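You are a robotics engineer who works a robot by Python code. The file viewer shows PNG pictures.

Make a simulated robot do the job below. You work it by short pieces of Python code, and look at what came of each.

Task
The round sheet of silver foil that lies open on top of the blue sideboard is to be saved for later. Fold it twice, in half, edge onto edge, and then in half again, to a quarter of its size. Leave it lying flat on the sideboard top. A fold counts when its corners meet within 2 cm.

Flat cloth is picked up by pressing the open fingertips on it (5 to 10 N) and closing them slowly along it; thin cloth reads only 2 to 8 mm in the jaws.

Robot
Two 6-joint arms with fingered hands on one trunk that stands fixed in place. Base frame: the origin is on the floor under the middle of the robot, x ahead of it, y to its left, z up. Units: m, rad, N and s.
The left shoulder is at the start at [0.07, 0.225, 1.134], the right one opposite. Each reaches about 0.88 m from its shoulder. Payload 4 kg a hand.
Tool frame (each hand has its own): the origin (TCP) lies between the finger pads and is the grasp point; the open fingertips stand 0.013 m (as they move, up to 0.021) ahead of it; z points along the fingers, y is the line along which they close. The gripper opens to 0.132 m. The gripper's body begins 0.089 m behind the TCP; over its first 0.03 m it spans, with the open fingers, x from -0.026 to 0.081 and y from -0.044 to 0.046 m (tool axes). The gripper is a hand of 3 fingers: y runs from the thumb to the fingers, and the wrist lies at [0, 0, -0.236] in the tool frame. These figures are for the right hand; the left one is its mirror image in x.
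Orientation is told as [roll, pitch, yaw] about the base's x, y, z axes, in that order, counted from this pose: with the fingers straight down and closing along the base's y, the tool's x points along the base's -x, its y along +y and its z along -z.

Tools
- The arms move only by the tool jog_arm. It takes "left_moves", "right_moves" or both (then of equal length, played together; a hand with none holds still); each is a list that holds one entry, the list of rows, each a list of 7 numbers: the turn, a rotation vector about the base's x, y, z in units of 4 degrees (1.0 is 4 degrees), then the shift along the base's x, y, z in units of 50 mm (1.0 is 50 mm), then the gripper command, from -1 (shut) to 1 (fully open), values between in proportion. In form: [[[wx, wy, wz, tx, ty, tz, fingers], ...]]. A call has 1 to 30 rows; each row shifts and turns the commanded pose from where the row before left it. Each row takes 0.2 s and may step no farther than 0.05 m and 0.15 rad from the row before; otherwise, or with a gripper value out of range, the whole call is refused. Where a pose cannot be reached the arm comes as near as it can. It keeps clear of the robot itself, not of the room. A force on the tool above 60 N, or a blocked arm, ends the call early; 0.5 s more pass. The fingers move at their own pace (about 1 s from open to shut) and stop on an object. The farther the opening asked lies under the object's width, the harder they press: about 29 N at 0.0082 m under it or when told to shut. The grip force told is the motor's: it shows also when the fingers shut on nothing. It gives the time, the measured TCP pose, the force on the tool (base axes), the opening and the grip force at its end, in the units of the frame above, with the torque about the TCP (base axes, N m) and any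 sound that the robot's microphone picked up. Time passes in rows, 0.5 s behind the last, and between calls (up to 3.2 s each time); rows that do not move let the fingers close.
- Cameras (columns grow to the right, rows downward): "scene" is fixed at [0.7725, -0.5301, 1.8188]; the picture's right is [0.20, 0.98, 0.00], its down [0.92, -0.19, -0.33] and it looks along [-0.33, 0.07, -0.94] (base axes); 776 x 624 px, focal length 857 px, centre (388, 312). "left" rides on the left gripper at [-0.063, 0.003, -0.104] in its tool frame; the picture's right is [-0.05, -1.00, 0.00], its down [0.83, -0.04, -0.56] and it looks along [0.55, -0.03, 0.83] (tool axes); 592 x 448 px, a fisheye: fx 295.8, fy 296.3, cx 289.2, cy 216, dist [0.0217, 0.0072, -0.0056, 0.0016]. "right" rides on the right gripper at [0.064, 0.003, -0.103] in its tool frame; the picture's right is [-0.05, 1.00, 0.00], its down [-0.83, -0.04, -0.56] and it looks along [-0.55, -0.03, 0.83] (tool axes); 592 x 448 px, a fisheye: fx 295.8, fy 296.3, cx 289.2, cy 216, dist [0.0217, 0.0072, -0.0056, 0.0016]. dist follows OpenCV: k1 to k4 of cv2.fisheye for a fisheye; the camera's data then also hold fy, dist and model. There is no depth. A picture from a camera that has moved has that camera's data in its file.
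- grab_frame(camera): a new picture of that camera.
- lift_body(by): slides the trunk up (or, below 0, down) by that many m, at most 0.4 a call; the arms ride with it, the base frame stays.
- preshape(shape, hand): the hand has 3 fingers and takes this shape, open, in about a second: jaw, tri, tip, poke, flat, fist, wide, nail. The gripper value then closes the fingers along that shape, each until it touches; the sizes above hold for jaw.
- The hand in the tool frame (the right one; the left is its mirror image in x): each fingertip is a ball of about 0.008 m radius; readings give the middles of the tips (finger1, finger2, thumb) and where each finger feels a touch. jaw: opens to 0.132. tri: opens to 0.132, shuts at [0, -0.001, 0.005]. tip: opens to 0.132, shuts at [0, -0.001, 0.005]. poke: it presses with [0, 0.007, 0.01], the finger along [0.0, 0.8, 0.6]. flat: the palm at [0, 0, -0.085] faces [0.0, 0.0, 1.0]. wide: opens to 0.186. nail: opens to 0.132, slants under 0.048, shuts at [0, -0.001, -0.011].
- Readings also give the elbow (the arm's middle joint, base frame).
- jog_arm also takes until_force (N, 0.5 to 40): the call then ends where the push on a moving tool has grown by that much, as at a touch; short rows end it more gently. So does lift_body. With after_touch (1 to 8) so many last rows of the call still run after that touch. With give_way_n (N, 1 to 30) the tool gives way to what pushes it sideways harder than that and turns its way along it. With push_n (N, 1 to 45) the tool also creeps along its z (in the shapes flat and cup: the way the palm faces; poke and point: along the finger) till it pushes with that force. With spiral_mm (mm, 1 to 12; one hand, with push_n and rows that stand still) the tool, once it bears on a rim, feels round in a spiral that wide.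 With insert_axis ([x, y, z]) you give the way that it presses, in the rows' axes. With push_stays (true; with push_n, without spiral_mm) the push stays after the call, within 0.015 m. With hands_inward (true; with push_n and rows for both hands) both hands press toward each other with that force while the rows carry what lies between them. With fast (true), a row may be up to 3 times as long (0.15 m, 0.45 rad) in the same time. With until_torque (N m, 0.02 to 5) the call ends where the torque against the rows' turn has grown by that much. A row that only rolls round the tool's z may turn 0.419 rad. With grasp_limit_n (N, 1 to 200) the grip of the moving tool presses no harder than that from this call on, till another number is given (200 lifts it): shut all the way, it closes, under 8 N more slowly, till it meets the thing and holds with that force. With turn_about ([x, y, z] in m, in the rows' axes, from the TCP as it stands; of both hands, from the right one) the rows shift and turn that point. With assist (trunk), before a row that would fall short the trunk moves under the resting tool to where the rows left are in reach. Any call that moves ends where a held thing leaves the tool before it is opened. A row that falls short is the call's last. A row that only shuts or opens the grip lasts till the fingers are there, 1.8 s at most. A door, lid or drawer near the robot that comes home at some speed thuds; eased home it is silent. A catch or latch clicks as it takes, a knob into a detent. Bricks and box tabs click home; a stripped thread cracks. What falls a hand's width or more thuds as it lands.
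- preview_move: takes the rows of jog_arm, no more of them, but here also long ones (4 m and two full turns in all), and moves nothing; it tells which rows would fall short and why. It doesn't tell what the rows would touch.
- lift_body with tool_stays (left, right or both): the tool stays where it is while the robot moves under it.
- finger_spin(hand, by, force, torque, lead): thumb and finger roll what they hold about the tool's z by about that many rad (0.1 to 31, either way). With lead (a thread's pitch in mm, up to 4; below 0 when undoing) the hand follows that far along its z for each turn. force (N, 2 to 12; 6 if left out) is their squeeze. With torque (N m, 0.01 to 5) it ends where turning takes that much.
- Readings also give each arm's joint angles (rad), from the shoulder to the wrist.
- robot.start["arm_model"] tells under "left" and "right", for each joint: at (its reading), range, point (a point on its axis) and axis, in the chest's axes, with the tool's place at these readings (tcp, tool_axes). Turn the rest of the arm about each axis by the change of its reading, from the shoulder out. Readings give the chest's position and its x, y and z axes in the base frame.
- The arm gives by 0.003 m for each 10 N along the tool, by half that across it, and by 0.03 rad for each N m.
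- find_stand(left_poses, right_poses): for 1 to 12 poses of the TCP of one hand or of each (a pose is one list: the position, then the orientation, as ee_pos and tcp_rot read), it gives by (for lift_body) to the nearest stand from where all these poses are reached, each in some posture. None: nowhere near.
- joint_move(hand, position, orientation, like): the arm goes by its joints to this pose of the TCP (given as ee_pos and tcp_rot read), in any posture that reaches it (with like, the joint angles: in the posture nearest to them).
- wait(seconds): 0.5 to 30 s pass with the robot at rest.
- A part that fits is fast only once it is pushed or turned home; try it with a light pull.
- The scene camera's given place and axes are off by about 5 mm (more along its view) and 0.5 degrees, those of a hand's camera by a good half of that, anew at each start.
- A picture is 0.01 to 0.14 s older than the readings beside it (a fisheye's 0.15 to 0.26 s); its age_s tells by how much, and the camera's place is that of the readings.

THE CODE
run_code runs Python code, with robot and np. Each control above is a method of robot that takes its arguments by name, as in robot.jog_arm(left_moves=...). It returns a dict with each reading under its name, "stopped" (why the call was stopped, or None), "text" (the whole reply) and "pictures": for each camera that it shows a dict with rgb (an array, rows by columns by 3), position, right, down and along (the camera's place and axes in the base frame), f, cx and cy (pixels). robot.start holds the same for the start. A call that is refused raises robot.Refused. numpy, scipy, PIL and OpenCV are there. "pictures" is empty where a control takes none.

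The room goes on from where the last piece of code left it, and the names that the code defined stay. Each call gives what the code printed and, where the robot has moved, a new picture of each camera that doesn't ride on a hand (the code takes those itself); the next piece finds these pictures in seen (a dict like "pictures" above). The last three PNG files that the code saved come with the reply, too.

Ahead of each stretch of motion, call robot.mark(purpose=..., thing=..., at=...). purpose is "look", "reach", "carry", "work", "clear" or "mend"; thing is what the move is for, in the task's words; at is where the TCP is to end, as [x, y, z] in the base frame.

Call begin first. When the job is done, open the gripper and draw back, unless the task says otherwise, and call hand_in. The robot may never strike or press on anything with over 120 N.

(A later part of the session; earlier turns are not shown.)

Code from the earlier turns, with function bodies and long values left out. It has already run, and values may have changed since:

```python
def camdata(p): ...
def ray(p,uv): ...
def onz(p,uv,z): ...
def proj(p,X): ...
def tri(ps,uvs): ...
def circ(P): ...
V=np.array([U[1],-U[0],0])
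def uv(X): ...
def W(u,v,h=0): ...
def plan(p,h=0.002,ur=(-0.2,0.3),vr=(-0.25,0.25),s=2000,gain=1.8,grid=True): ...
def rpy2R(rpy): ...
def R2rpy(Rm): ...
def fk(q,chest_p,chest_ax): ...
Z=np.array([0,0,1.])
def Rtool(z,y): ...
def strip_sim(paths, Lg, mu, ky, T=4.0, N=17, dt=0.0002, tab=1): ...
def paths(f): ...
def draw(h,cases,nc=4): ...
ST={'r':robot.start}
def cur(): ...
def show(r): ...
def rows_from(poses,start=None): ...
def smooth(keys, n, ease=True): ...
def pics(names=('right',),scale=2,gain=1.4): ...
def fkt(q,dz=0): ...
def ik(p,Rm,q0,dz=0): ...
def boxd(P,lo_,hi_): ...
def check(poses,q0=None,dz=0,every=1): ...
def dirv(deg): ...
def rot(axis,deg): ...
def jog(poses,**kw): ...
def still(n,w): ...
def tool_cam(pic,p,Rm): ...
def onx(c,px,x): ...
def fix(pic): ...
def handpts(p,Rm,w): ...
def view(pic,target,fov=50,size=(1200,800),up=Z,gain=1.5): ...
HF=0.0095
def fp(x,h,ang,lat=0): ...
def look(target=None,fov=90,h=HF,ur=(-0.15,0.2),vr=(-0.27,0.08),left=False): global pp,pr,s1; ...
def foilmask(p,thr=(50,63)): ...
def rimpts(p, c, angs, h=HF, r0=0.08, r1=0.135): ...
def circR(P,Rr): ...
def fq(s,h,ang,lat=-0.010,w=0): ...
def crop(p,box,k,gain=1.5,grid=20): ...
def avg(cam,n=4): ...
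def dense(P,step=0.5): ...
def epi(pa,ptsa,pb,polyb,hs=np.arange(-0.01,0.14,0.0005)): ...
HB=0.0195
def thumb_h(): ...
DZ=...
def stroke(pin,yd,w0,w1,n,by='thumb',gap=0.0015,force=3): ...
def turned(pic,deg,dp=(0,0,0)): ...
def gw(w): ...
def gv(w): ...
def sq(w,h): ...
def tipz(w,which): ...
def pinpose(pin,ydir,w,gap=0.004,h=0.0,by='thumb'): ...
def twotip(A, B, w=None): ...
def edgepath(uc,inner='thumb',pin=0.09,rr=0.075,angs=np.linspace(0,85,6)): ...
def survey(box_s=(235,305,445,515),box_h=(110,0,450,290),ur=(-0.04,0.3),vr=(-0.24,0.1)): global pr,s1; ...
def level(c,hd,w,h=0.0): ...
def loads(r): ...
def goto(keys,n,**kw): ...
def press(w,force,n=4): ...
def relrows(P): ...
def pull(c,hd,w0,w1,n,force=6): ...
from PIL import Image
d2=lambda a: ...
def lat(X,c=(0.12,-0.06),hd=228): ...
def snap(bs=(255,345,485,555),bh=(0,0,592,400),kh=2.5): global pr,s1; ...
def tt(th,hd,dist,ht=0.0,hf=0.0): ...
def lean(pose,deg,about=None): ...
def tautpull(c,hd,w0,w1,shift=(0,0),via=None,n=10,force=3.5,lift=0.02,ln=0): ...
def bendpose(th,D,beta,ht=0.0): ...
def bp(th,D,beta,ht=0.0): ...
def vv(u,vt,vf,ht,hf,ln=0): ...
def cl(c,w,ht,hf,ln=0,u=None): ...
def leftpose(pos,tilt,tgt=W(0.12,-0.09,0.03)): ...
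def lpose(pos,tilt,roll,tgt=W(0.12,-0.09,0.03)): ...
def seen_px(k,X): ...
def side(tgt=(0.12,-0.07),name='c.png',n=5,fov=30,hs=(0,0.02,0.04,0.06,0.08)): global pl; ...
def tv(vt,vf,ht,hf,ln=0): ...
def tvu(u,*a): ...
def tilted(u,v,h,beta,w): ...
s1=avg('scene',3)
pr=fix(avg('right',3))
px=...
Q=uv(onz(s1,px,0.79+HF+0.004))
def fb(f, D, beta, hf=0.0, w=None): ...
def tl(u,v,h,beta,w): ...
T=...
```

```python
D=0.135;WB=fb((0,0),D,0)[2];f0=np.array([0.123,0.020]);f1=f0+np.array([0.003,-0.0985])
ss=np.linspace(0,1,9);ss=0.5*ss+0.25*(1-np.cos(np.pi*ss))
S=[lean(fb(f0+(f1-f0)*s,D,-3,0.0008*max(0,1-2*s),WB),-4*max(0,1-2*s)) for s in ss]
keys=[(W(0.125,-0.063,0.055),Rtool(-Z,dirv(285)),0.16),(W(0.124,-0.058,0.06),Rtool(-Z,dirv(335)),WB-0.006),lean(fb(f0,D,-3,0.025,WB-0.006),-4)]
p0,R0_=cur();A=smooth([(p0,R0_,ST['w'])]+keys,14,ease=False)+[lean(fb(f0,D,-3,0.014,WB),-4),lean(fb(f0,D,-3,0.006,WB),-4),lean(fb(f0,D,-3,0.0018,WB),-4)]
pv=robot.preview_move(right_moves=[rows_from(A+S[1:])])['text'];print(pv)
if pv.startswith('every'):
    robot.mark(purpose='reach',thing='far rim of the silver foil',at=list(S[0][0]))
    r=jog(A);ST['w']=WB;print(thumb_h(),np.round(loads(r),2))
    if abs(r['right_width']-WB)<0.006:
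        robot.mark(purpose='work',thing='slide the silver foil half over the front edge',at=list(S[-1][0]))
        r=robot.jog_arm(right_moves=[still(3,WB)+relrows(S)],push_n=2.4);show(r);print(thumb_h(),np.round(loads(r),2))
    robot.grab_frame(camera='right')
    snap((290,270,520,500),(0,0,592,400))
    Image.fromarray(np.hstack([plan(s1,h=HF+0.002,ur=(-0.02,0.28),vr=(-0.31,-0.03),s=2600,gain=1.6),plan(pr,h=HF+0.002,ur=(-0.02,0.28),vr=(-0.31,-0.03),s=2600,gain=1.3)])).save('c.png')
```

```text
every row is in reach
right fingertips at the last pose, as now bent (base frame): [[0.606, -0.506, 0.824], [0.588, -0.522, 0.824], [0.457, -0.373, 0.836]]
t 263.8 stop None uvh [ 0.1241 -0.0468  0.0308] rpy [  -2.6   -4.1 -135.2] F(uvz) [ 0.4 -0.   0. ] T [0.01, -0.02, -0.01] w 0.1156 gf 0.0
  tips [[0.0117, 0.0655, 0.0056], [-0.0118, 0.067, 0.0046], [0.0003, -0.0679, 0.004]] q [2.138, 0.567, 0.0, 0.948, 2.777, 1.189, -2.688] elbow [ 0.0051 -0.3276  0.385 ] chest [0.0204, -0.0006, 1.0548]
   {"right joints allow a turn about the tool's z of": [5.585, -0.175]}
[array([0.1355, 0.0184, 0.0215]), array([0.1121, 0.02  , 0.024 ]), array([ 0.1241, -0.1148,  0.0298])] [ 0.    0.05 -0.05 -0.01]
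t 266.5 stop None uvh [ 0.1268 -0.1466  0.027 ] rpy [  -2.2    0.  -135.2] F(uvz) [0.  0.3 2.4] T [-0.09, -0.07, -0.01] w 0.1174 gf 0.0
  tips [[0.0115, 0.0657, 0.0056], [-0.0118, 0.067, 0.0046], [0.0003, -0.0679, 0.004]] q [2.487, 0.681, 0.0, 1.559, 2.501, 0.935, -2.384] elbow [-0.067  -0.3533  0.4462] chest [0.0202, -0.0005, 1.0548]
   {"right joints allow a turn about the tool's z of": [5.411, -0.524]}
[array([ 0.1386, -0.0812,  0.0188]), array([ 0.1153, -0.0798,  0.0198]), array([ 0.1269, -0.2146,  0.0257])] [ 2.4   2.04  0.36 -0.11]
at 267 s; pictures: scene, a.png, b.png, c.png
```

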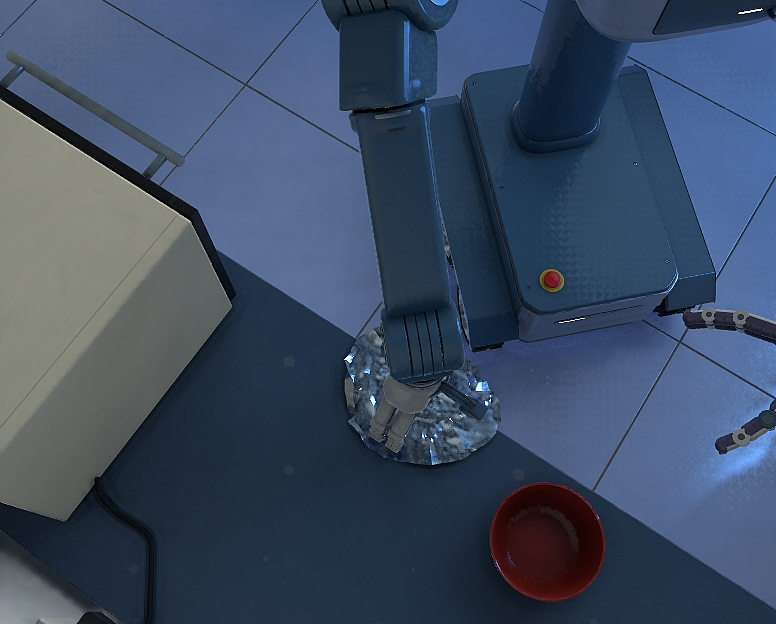

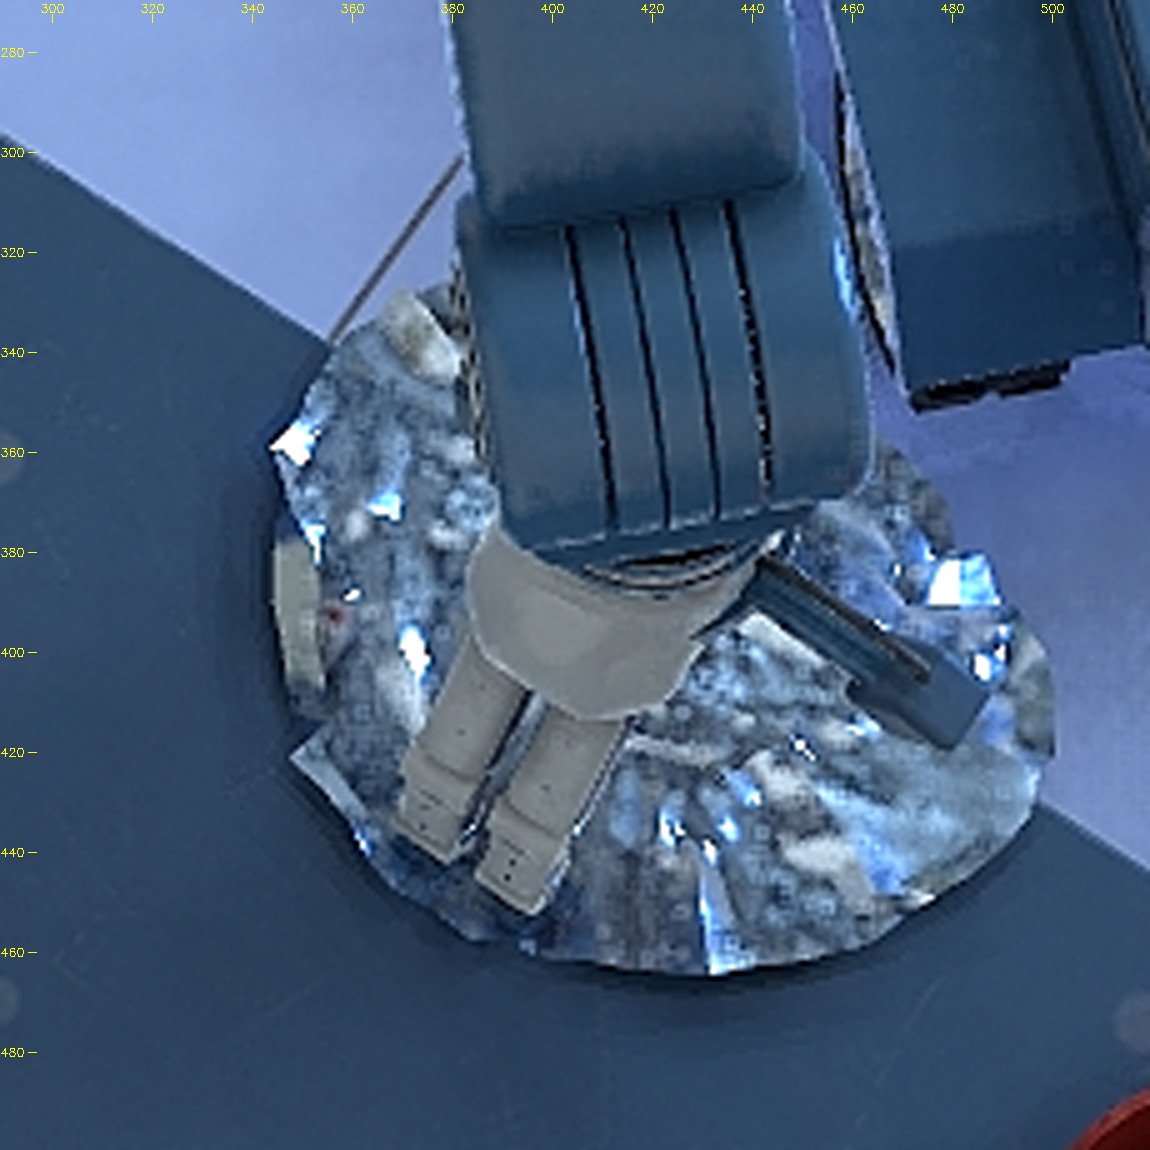

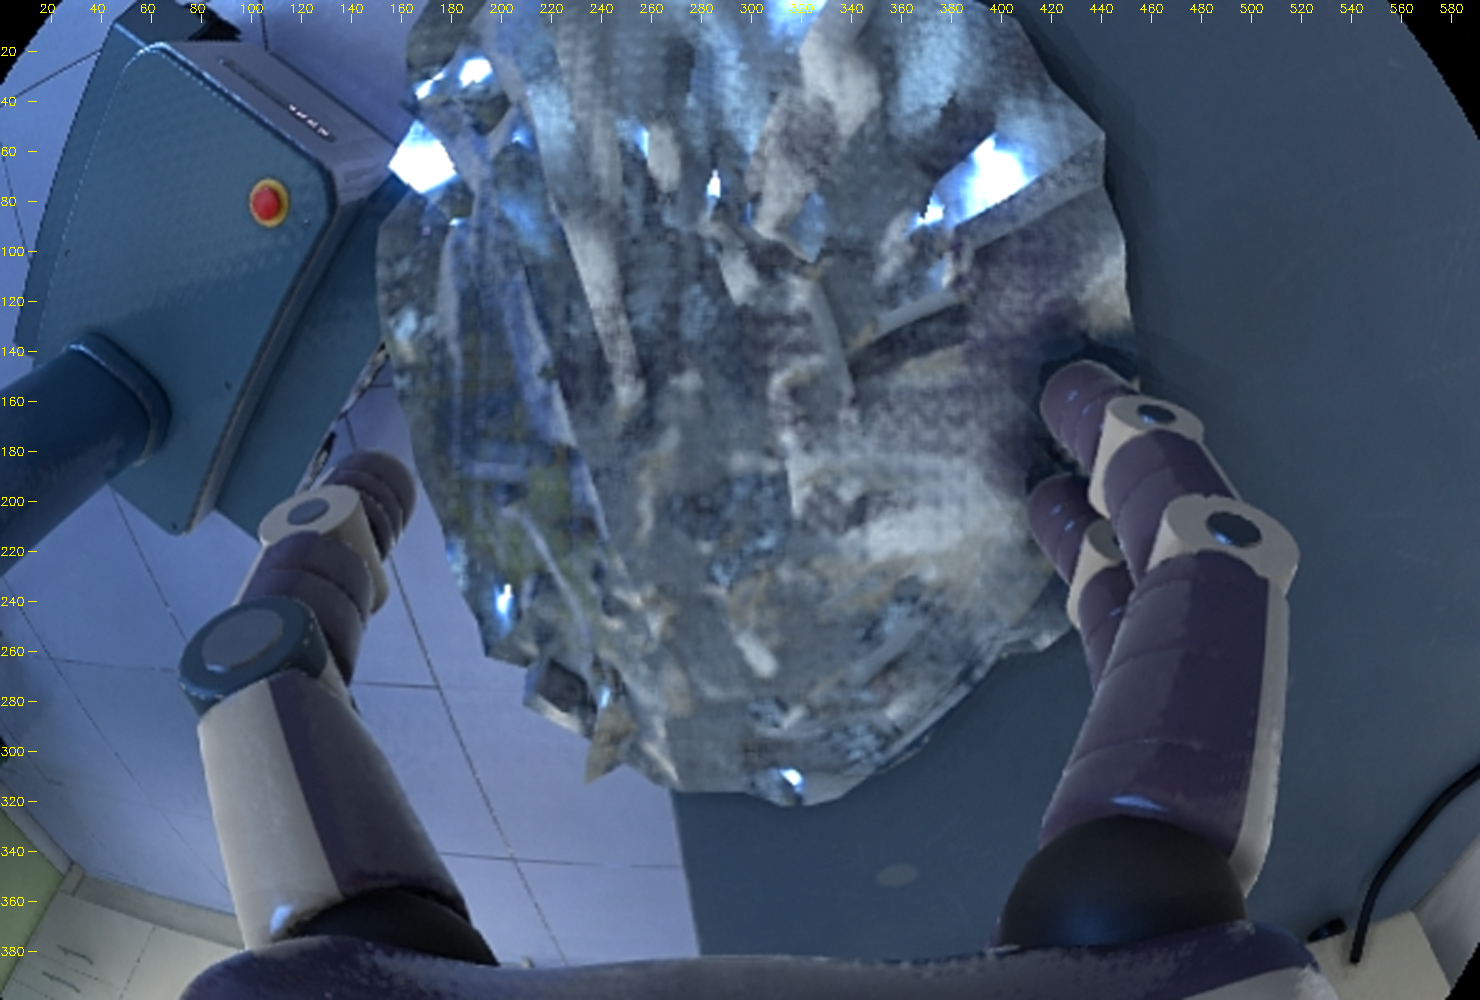

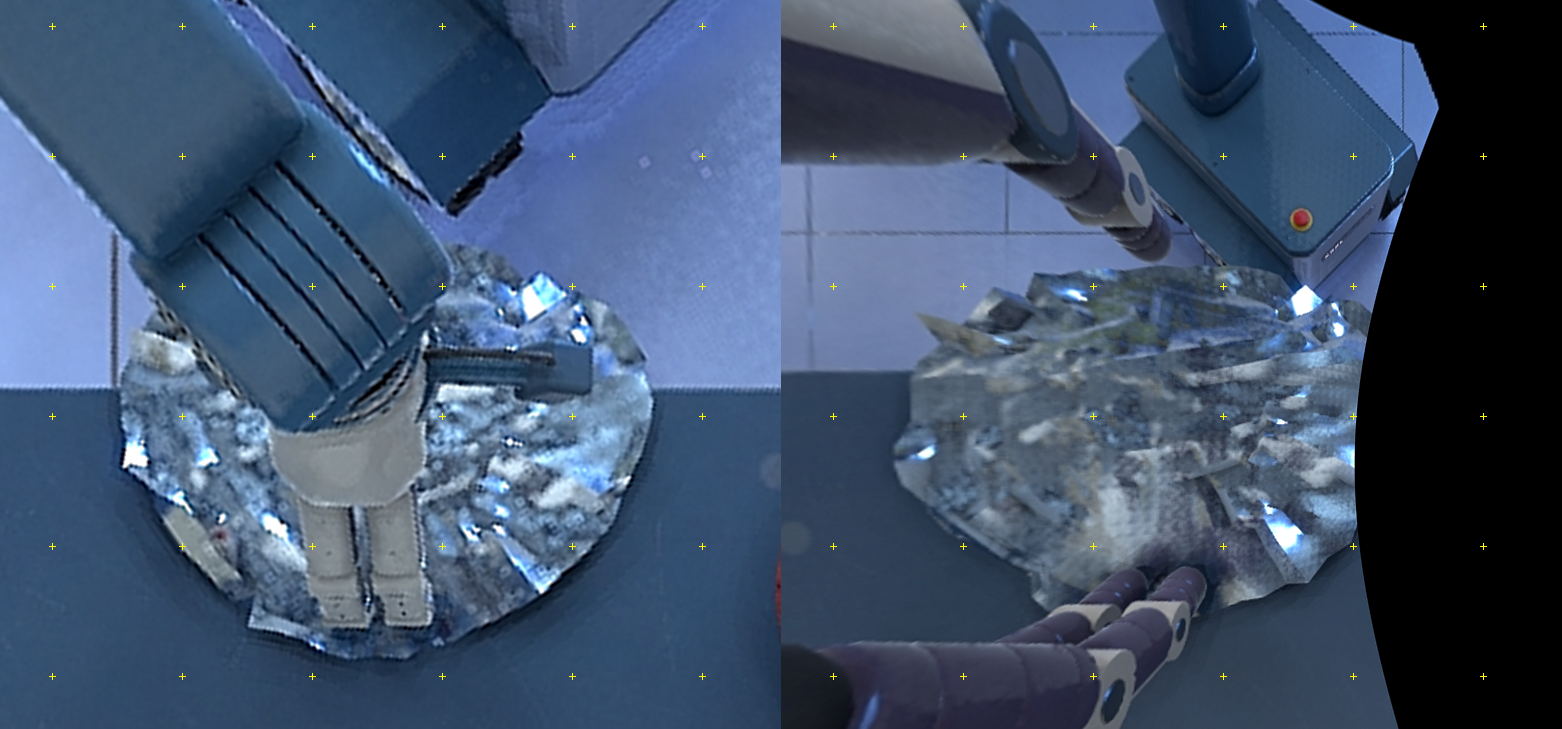

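```python
snap(); side((0.127,-0.15))
P=[fb((0.127,-0.0805),0.135,b,0,WB) for b in np.linspace(-3,44,13)]
print(robot.preview_move(right_moves=[relrows(P)])['text'])
for p in P[::2]:
    print(uv(p[0])[0], uv(p[0]+p[1]@np.array([0,-WB/2-0.009,tipz(WB,'t')]))[0])
```

```text
every row is in reach
right fingertips at the last pose, as now bent (base frame): [[0.583, -0.483, 0.806], [0.566, -0.5, 0.808], [0.506, -0.422, 0.714]]
[ 0.127  -0.1477  0.0273] [ 0.127  -0.2153  0.0266]
[ 0.127  -0.1482  0.0181] [ 0.127  -0.215   0.0081]
[ 0.127  -0.1473  0.0089] [ 0.127  -0.2122 -0.0101]
[ 0.127  -0.1453 -0.0001] [ 0.127  -0.207  -0.0278]
[ 0.127  -0.142  -0.0088] [ 0.127  -0.1993 -0.0446]
[ 0.127  -0.1376 -0.0169] [ 0.127  -0.1895 -0.0602]
[ 0.127  -0.1321 -0.0243] [ 0.127  -0.1776 -0.0743]
at 267 s; pictures: scene, a.png, b.png, c.png
```

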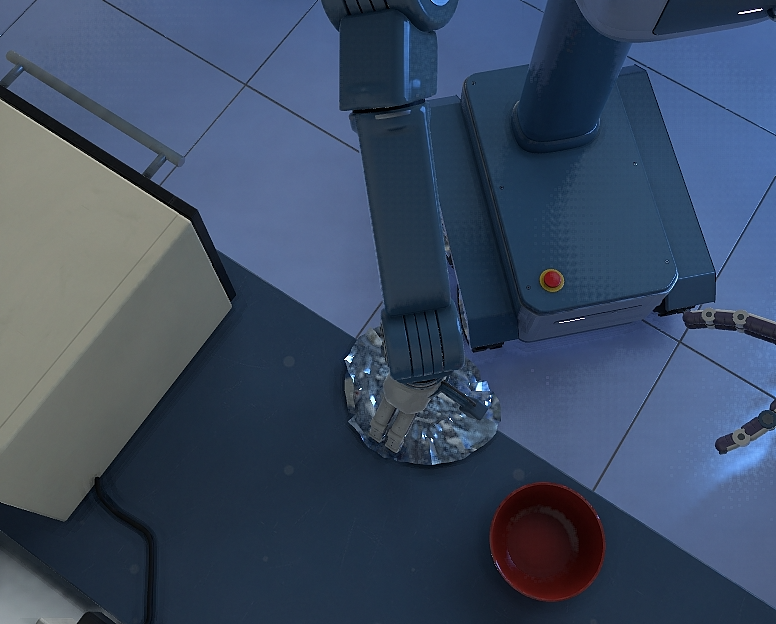

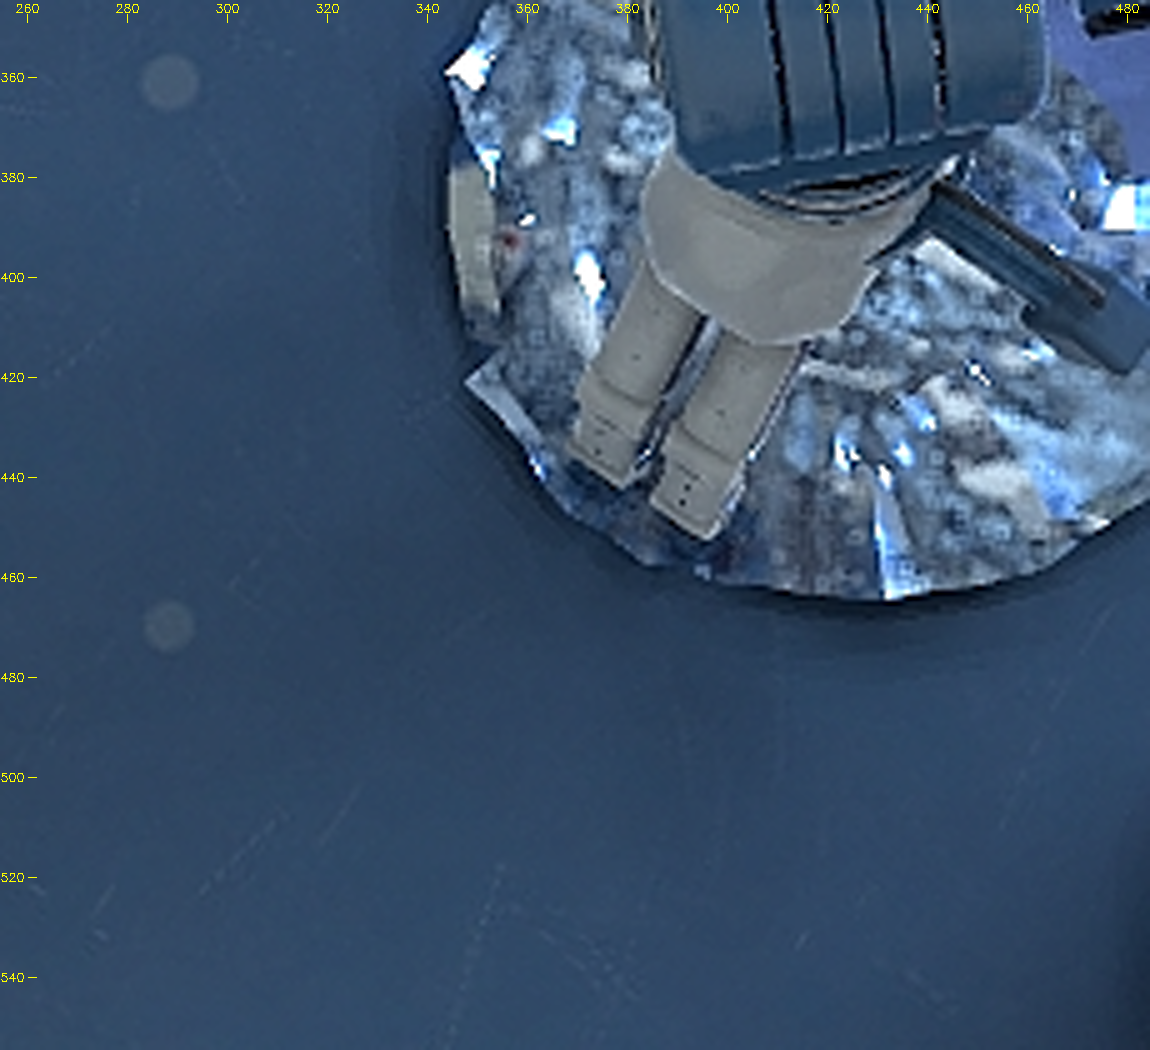

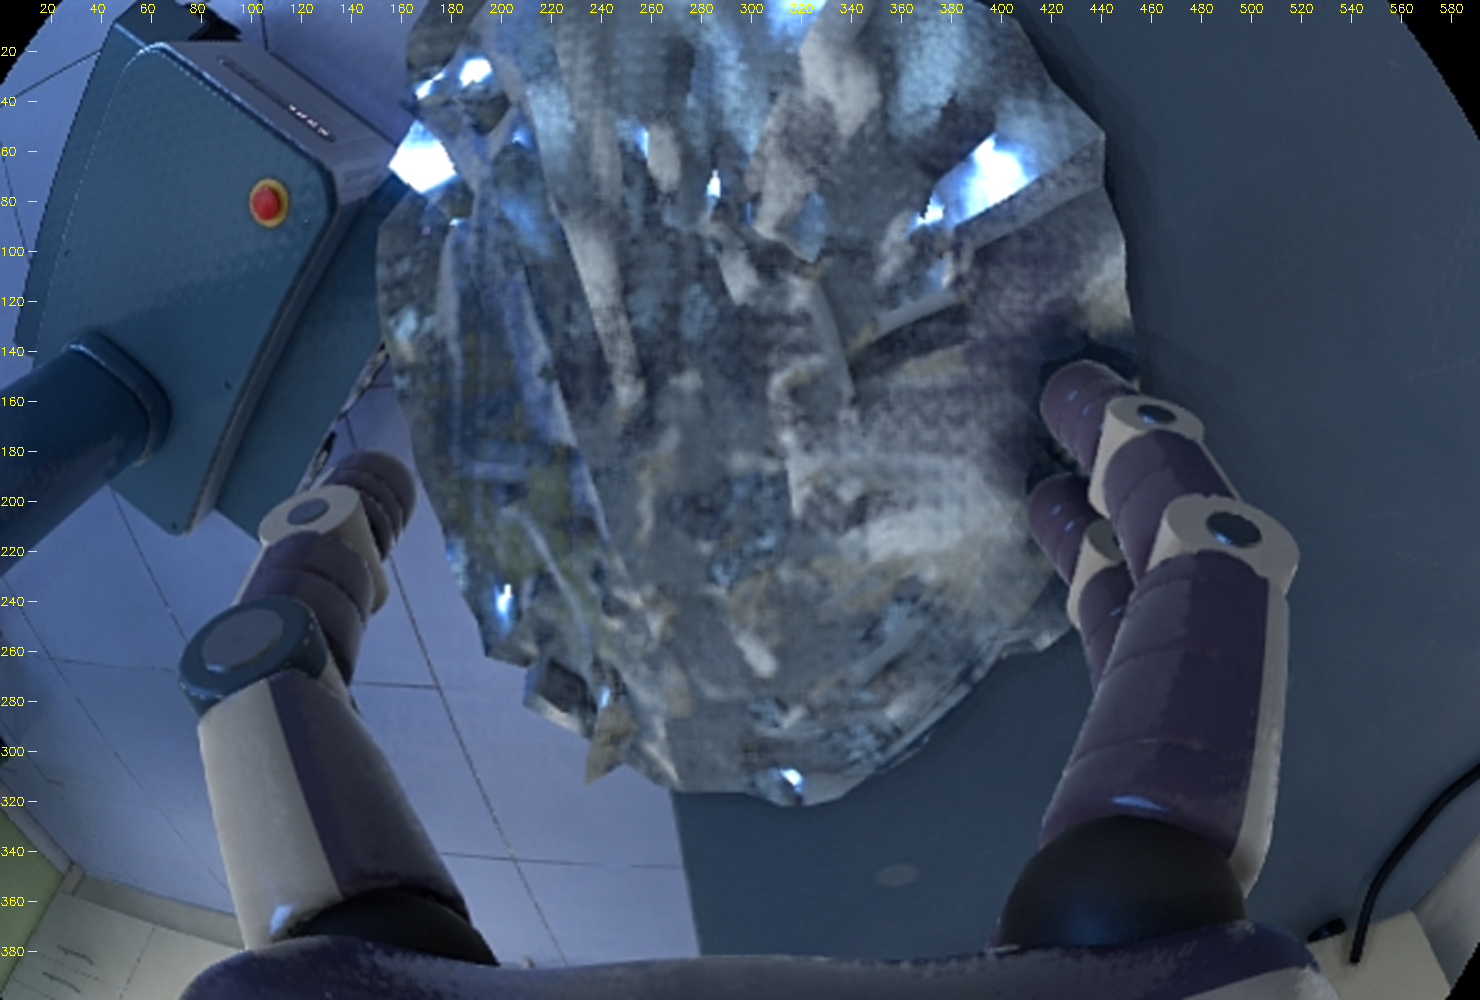

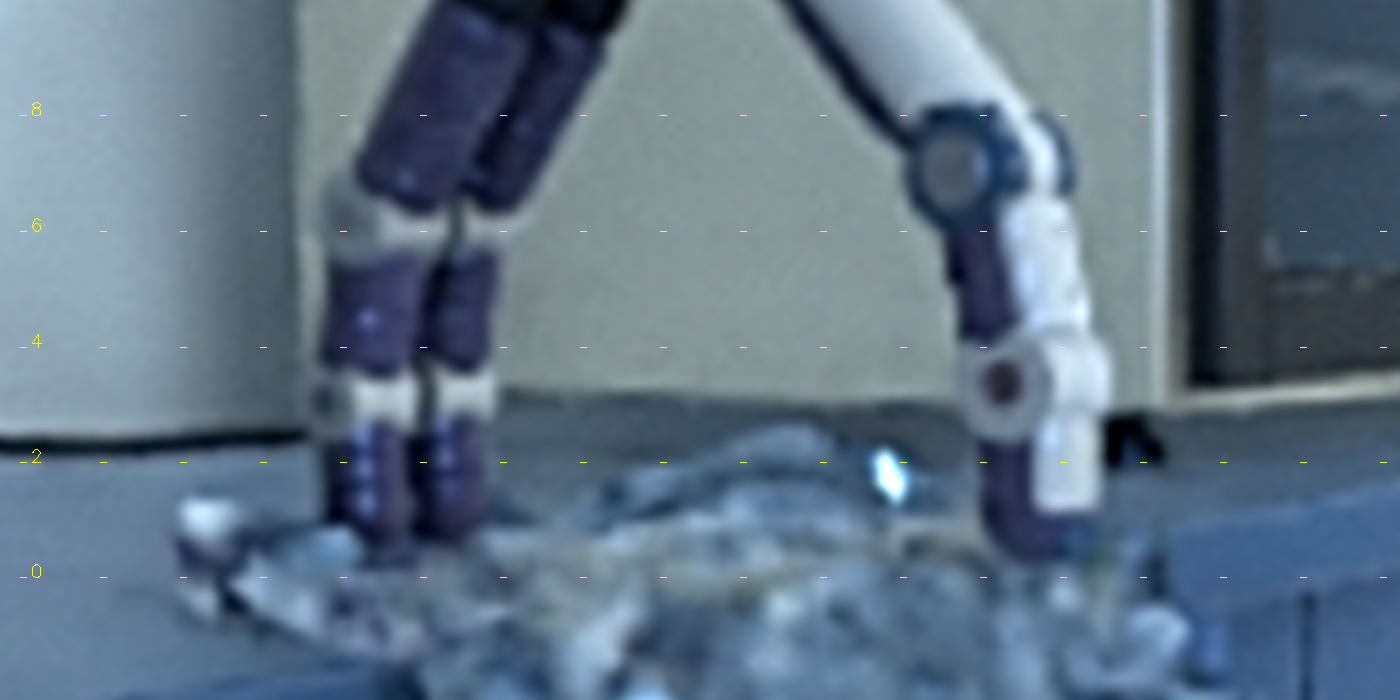

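```python
import time
try:
    import numba;print('numba')
except Exception as e: print(e)
import os;print(os.cpu_count())
```

```text
No module named 'numba'
2
at 267 s; pictures: none, as the robot has not moved
```

```python
P=[fb((0.127,-0.0805),0.135,b,0,WB) for b in np.linspace(-3,43,12)]
robot.mark(purpose='work',thing='foil: crease its middle line over the front edge',at=[float(x) for x in P[-1][0]])
r=robot.jog_arm(right_moves=[relrows(P)],push_n=2.2);show(r);print(thumb_h(),np.round(loads(r),2))
snap(bh=(0,0,592,448)); side((0.127,-0.15))
```

```text
t 269.2 stop None uvh [ 0.1273 -0.1311 -0.0247] rpy [  43.5   -0.3 -135.2] F(uvz) [ 0.3 -0.   1.2] T [-0.05, -0.04, -0.02] w 0.1167 gf 0.0
  tips [[0.012, 0.068, 0.0055], [-0.0118, 0.067, 0.0046], [0.0003, -0.0679, 0.004]] q [2.381, 0.635, 0.0, 2.094, 0.731, 0.843, -0.644] elbow [-0.0369 -0.3438  0.4315] chest [0.0202, -0.0004, 1.0548]
   {"right joints allow a turn about the tool's z of": [3.491, -2.269]}
[array([ 0.1396, -0.078 ,  0.018 ]), array([ 0.1158, -0.0793,  0.0181]), array([ 0.1272, -0.1776, -0.0743])] [ 1.2   1.07  0.13 -0.06]
at 270 s; pictures: scene, a.png, b.png, c.png
```

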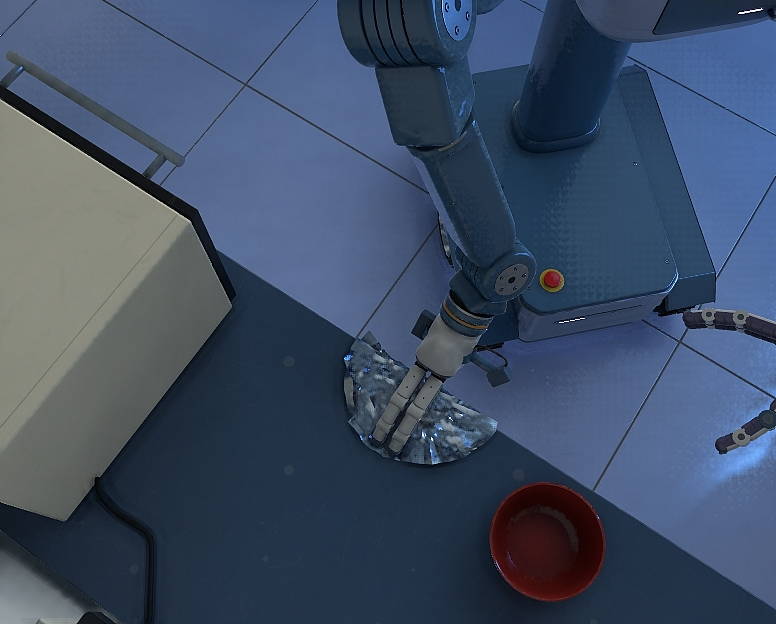

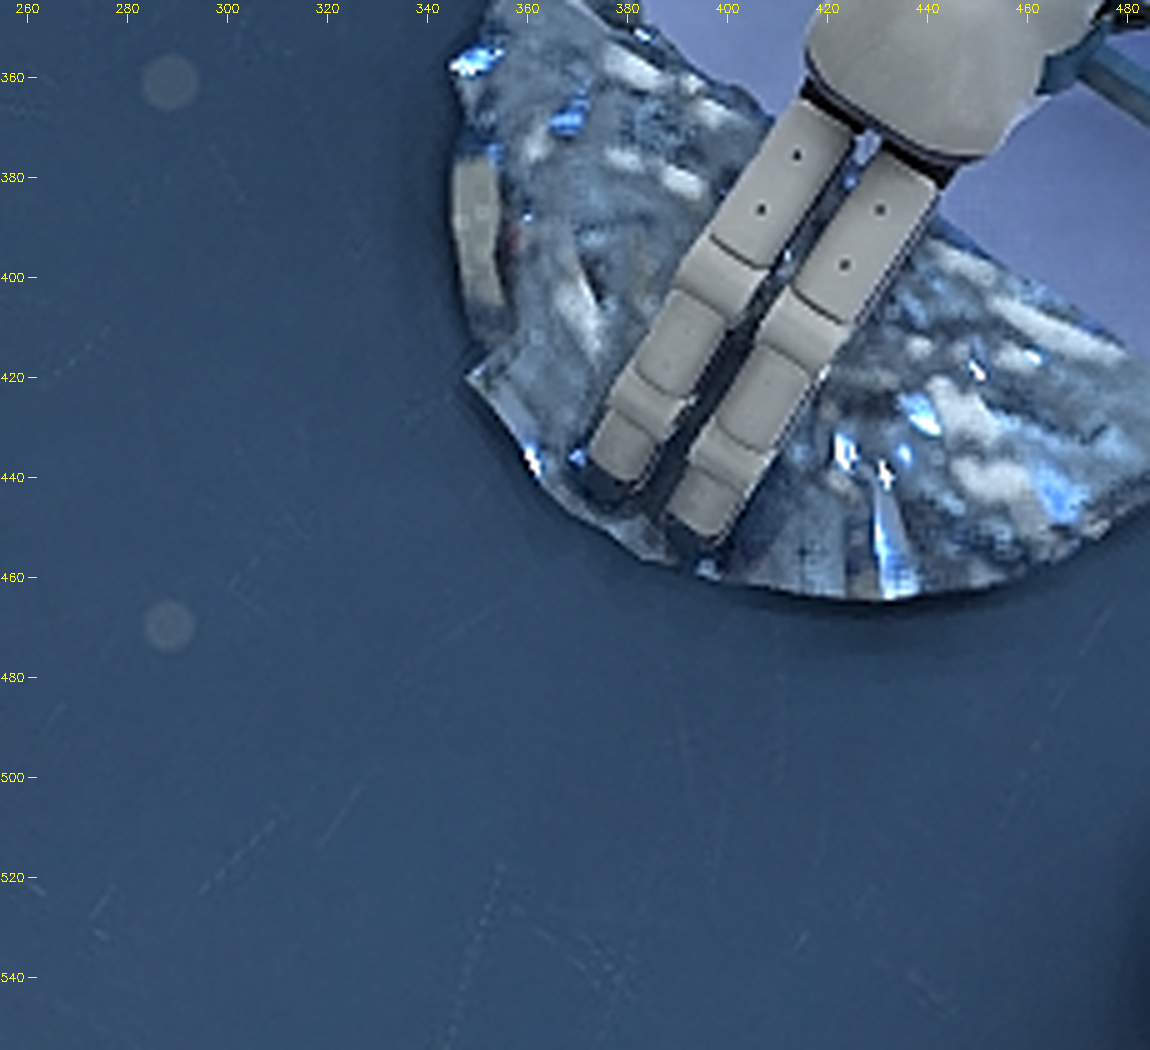

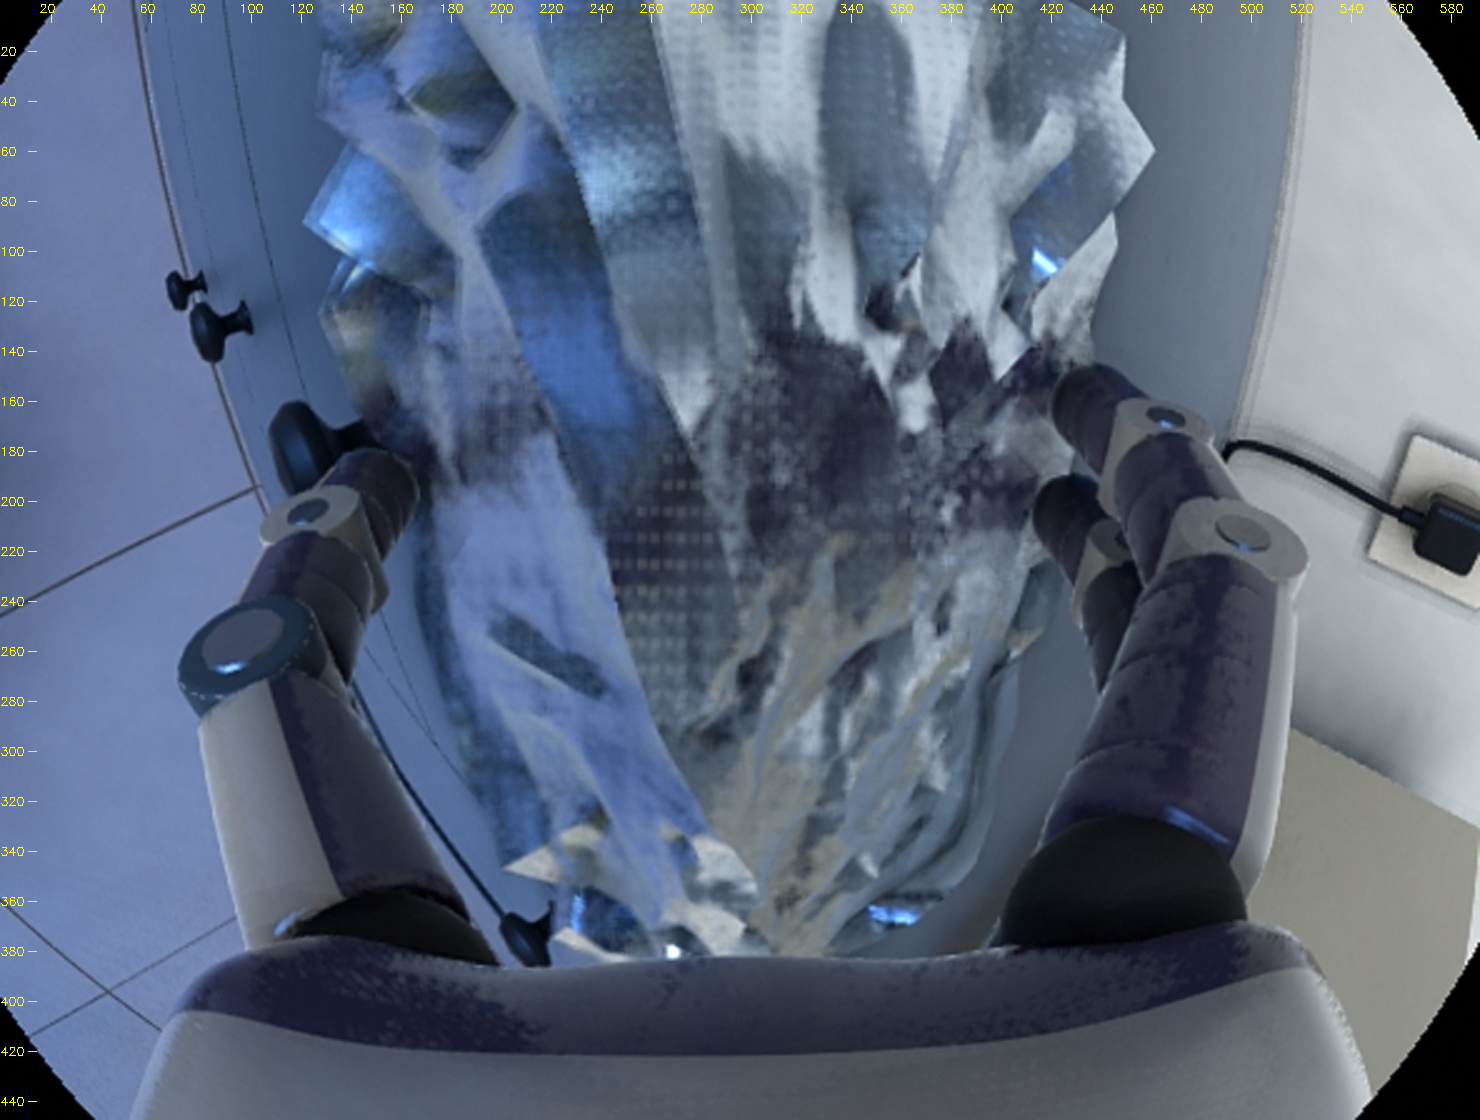

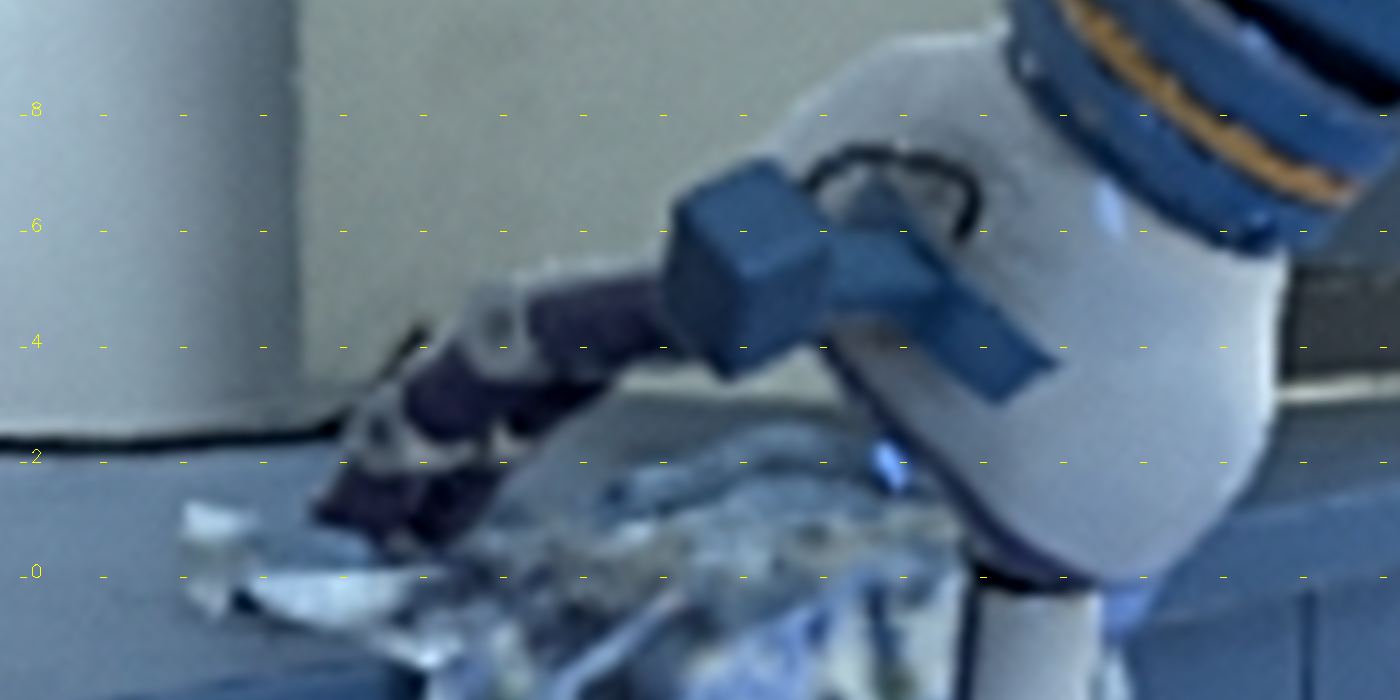

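```python
bs=[43,38.5,33,27,21,15,9.5,4.5,0,-3,-4.5,-5]
dr=[0,0,0,0,0.001,0.004,0.008,0.013,0.019,0.025,0.029,0.031]
P=[fb((0.127,-0.0805+d),0.135,b,0,WB) for b,d in zip(bs,dr)]
print(robot.preview_move(right_moves=[relrows(P)])['text'])
robot.mark(purpose='work',thing='foil: slide it inward so its hanging rim rises',at=[float(x) for x in P[-1][0]])
r=robot.jog_arm(right_moves=[relrows(P)],push_n=2.0);show(r);print(thumb_h(),np.round(loads(r),2))
snap(bs=(300,300,530,490),bh=(0,0,592,448)); side((0.127,-0.15))
```

```text
every row is in reach
right fingertips at the last pose, as now bent (base frame): [[0.606, -0.506, 0.808], [0.589, -0.523, 0.808], [0.503, -0.419, 0.819]]
t 272.5 stop None uvh [ 0.1273 -0.1068  0.0264] rpy [  -2.5    0.7 -135. ] F(uvz) [-0.2 -3.4 11.1] T [-0.55, -0.54, -0.01] w 0.1163 gf 0.1
  tips [[0.0116, 0.0649, 0.0062], [-0.0118, 0.0639, 0.0056], [0.0, -0.0675, 0.0042]] q [2.365, 0.646, 0.0, 1.342, 2.646, 0.997, -2.548] elbow [-0.0402 -0.3452  0.427 ] chest [0.0184, 0.0015, 1.0542]
   {'right_touch': [[0.0073, 0.0692, 0.0143], [-0.016, 0.0707, 0.014], None], "right joints allow a turn about the tool's z of": [5.585, -0.349]}
[array([ 0.1394, -0.0423,  0.0175]), array([ 0.116 , -0.0431,  0.0179]), array([ 0.1268, -0.1744,  0.0252])] [11.1  11.29 -0.19 -0.77]
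at 273 s; pictures: scene, a.png, b.png, c.png
```

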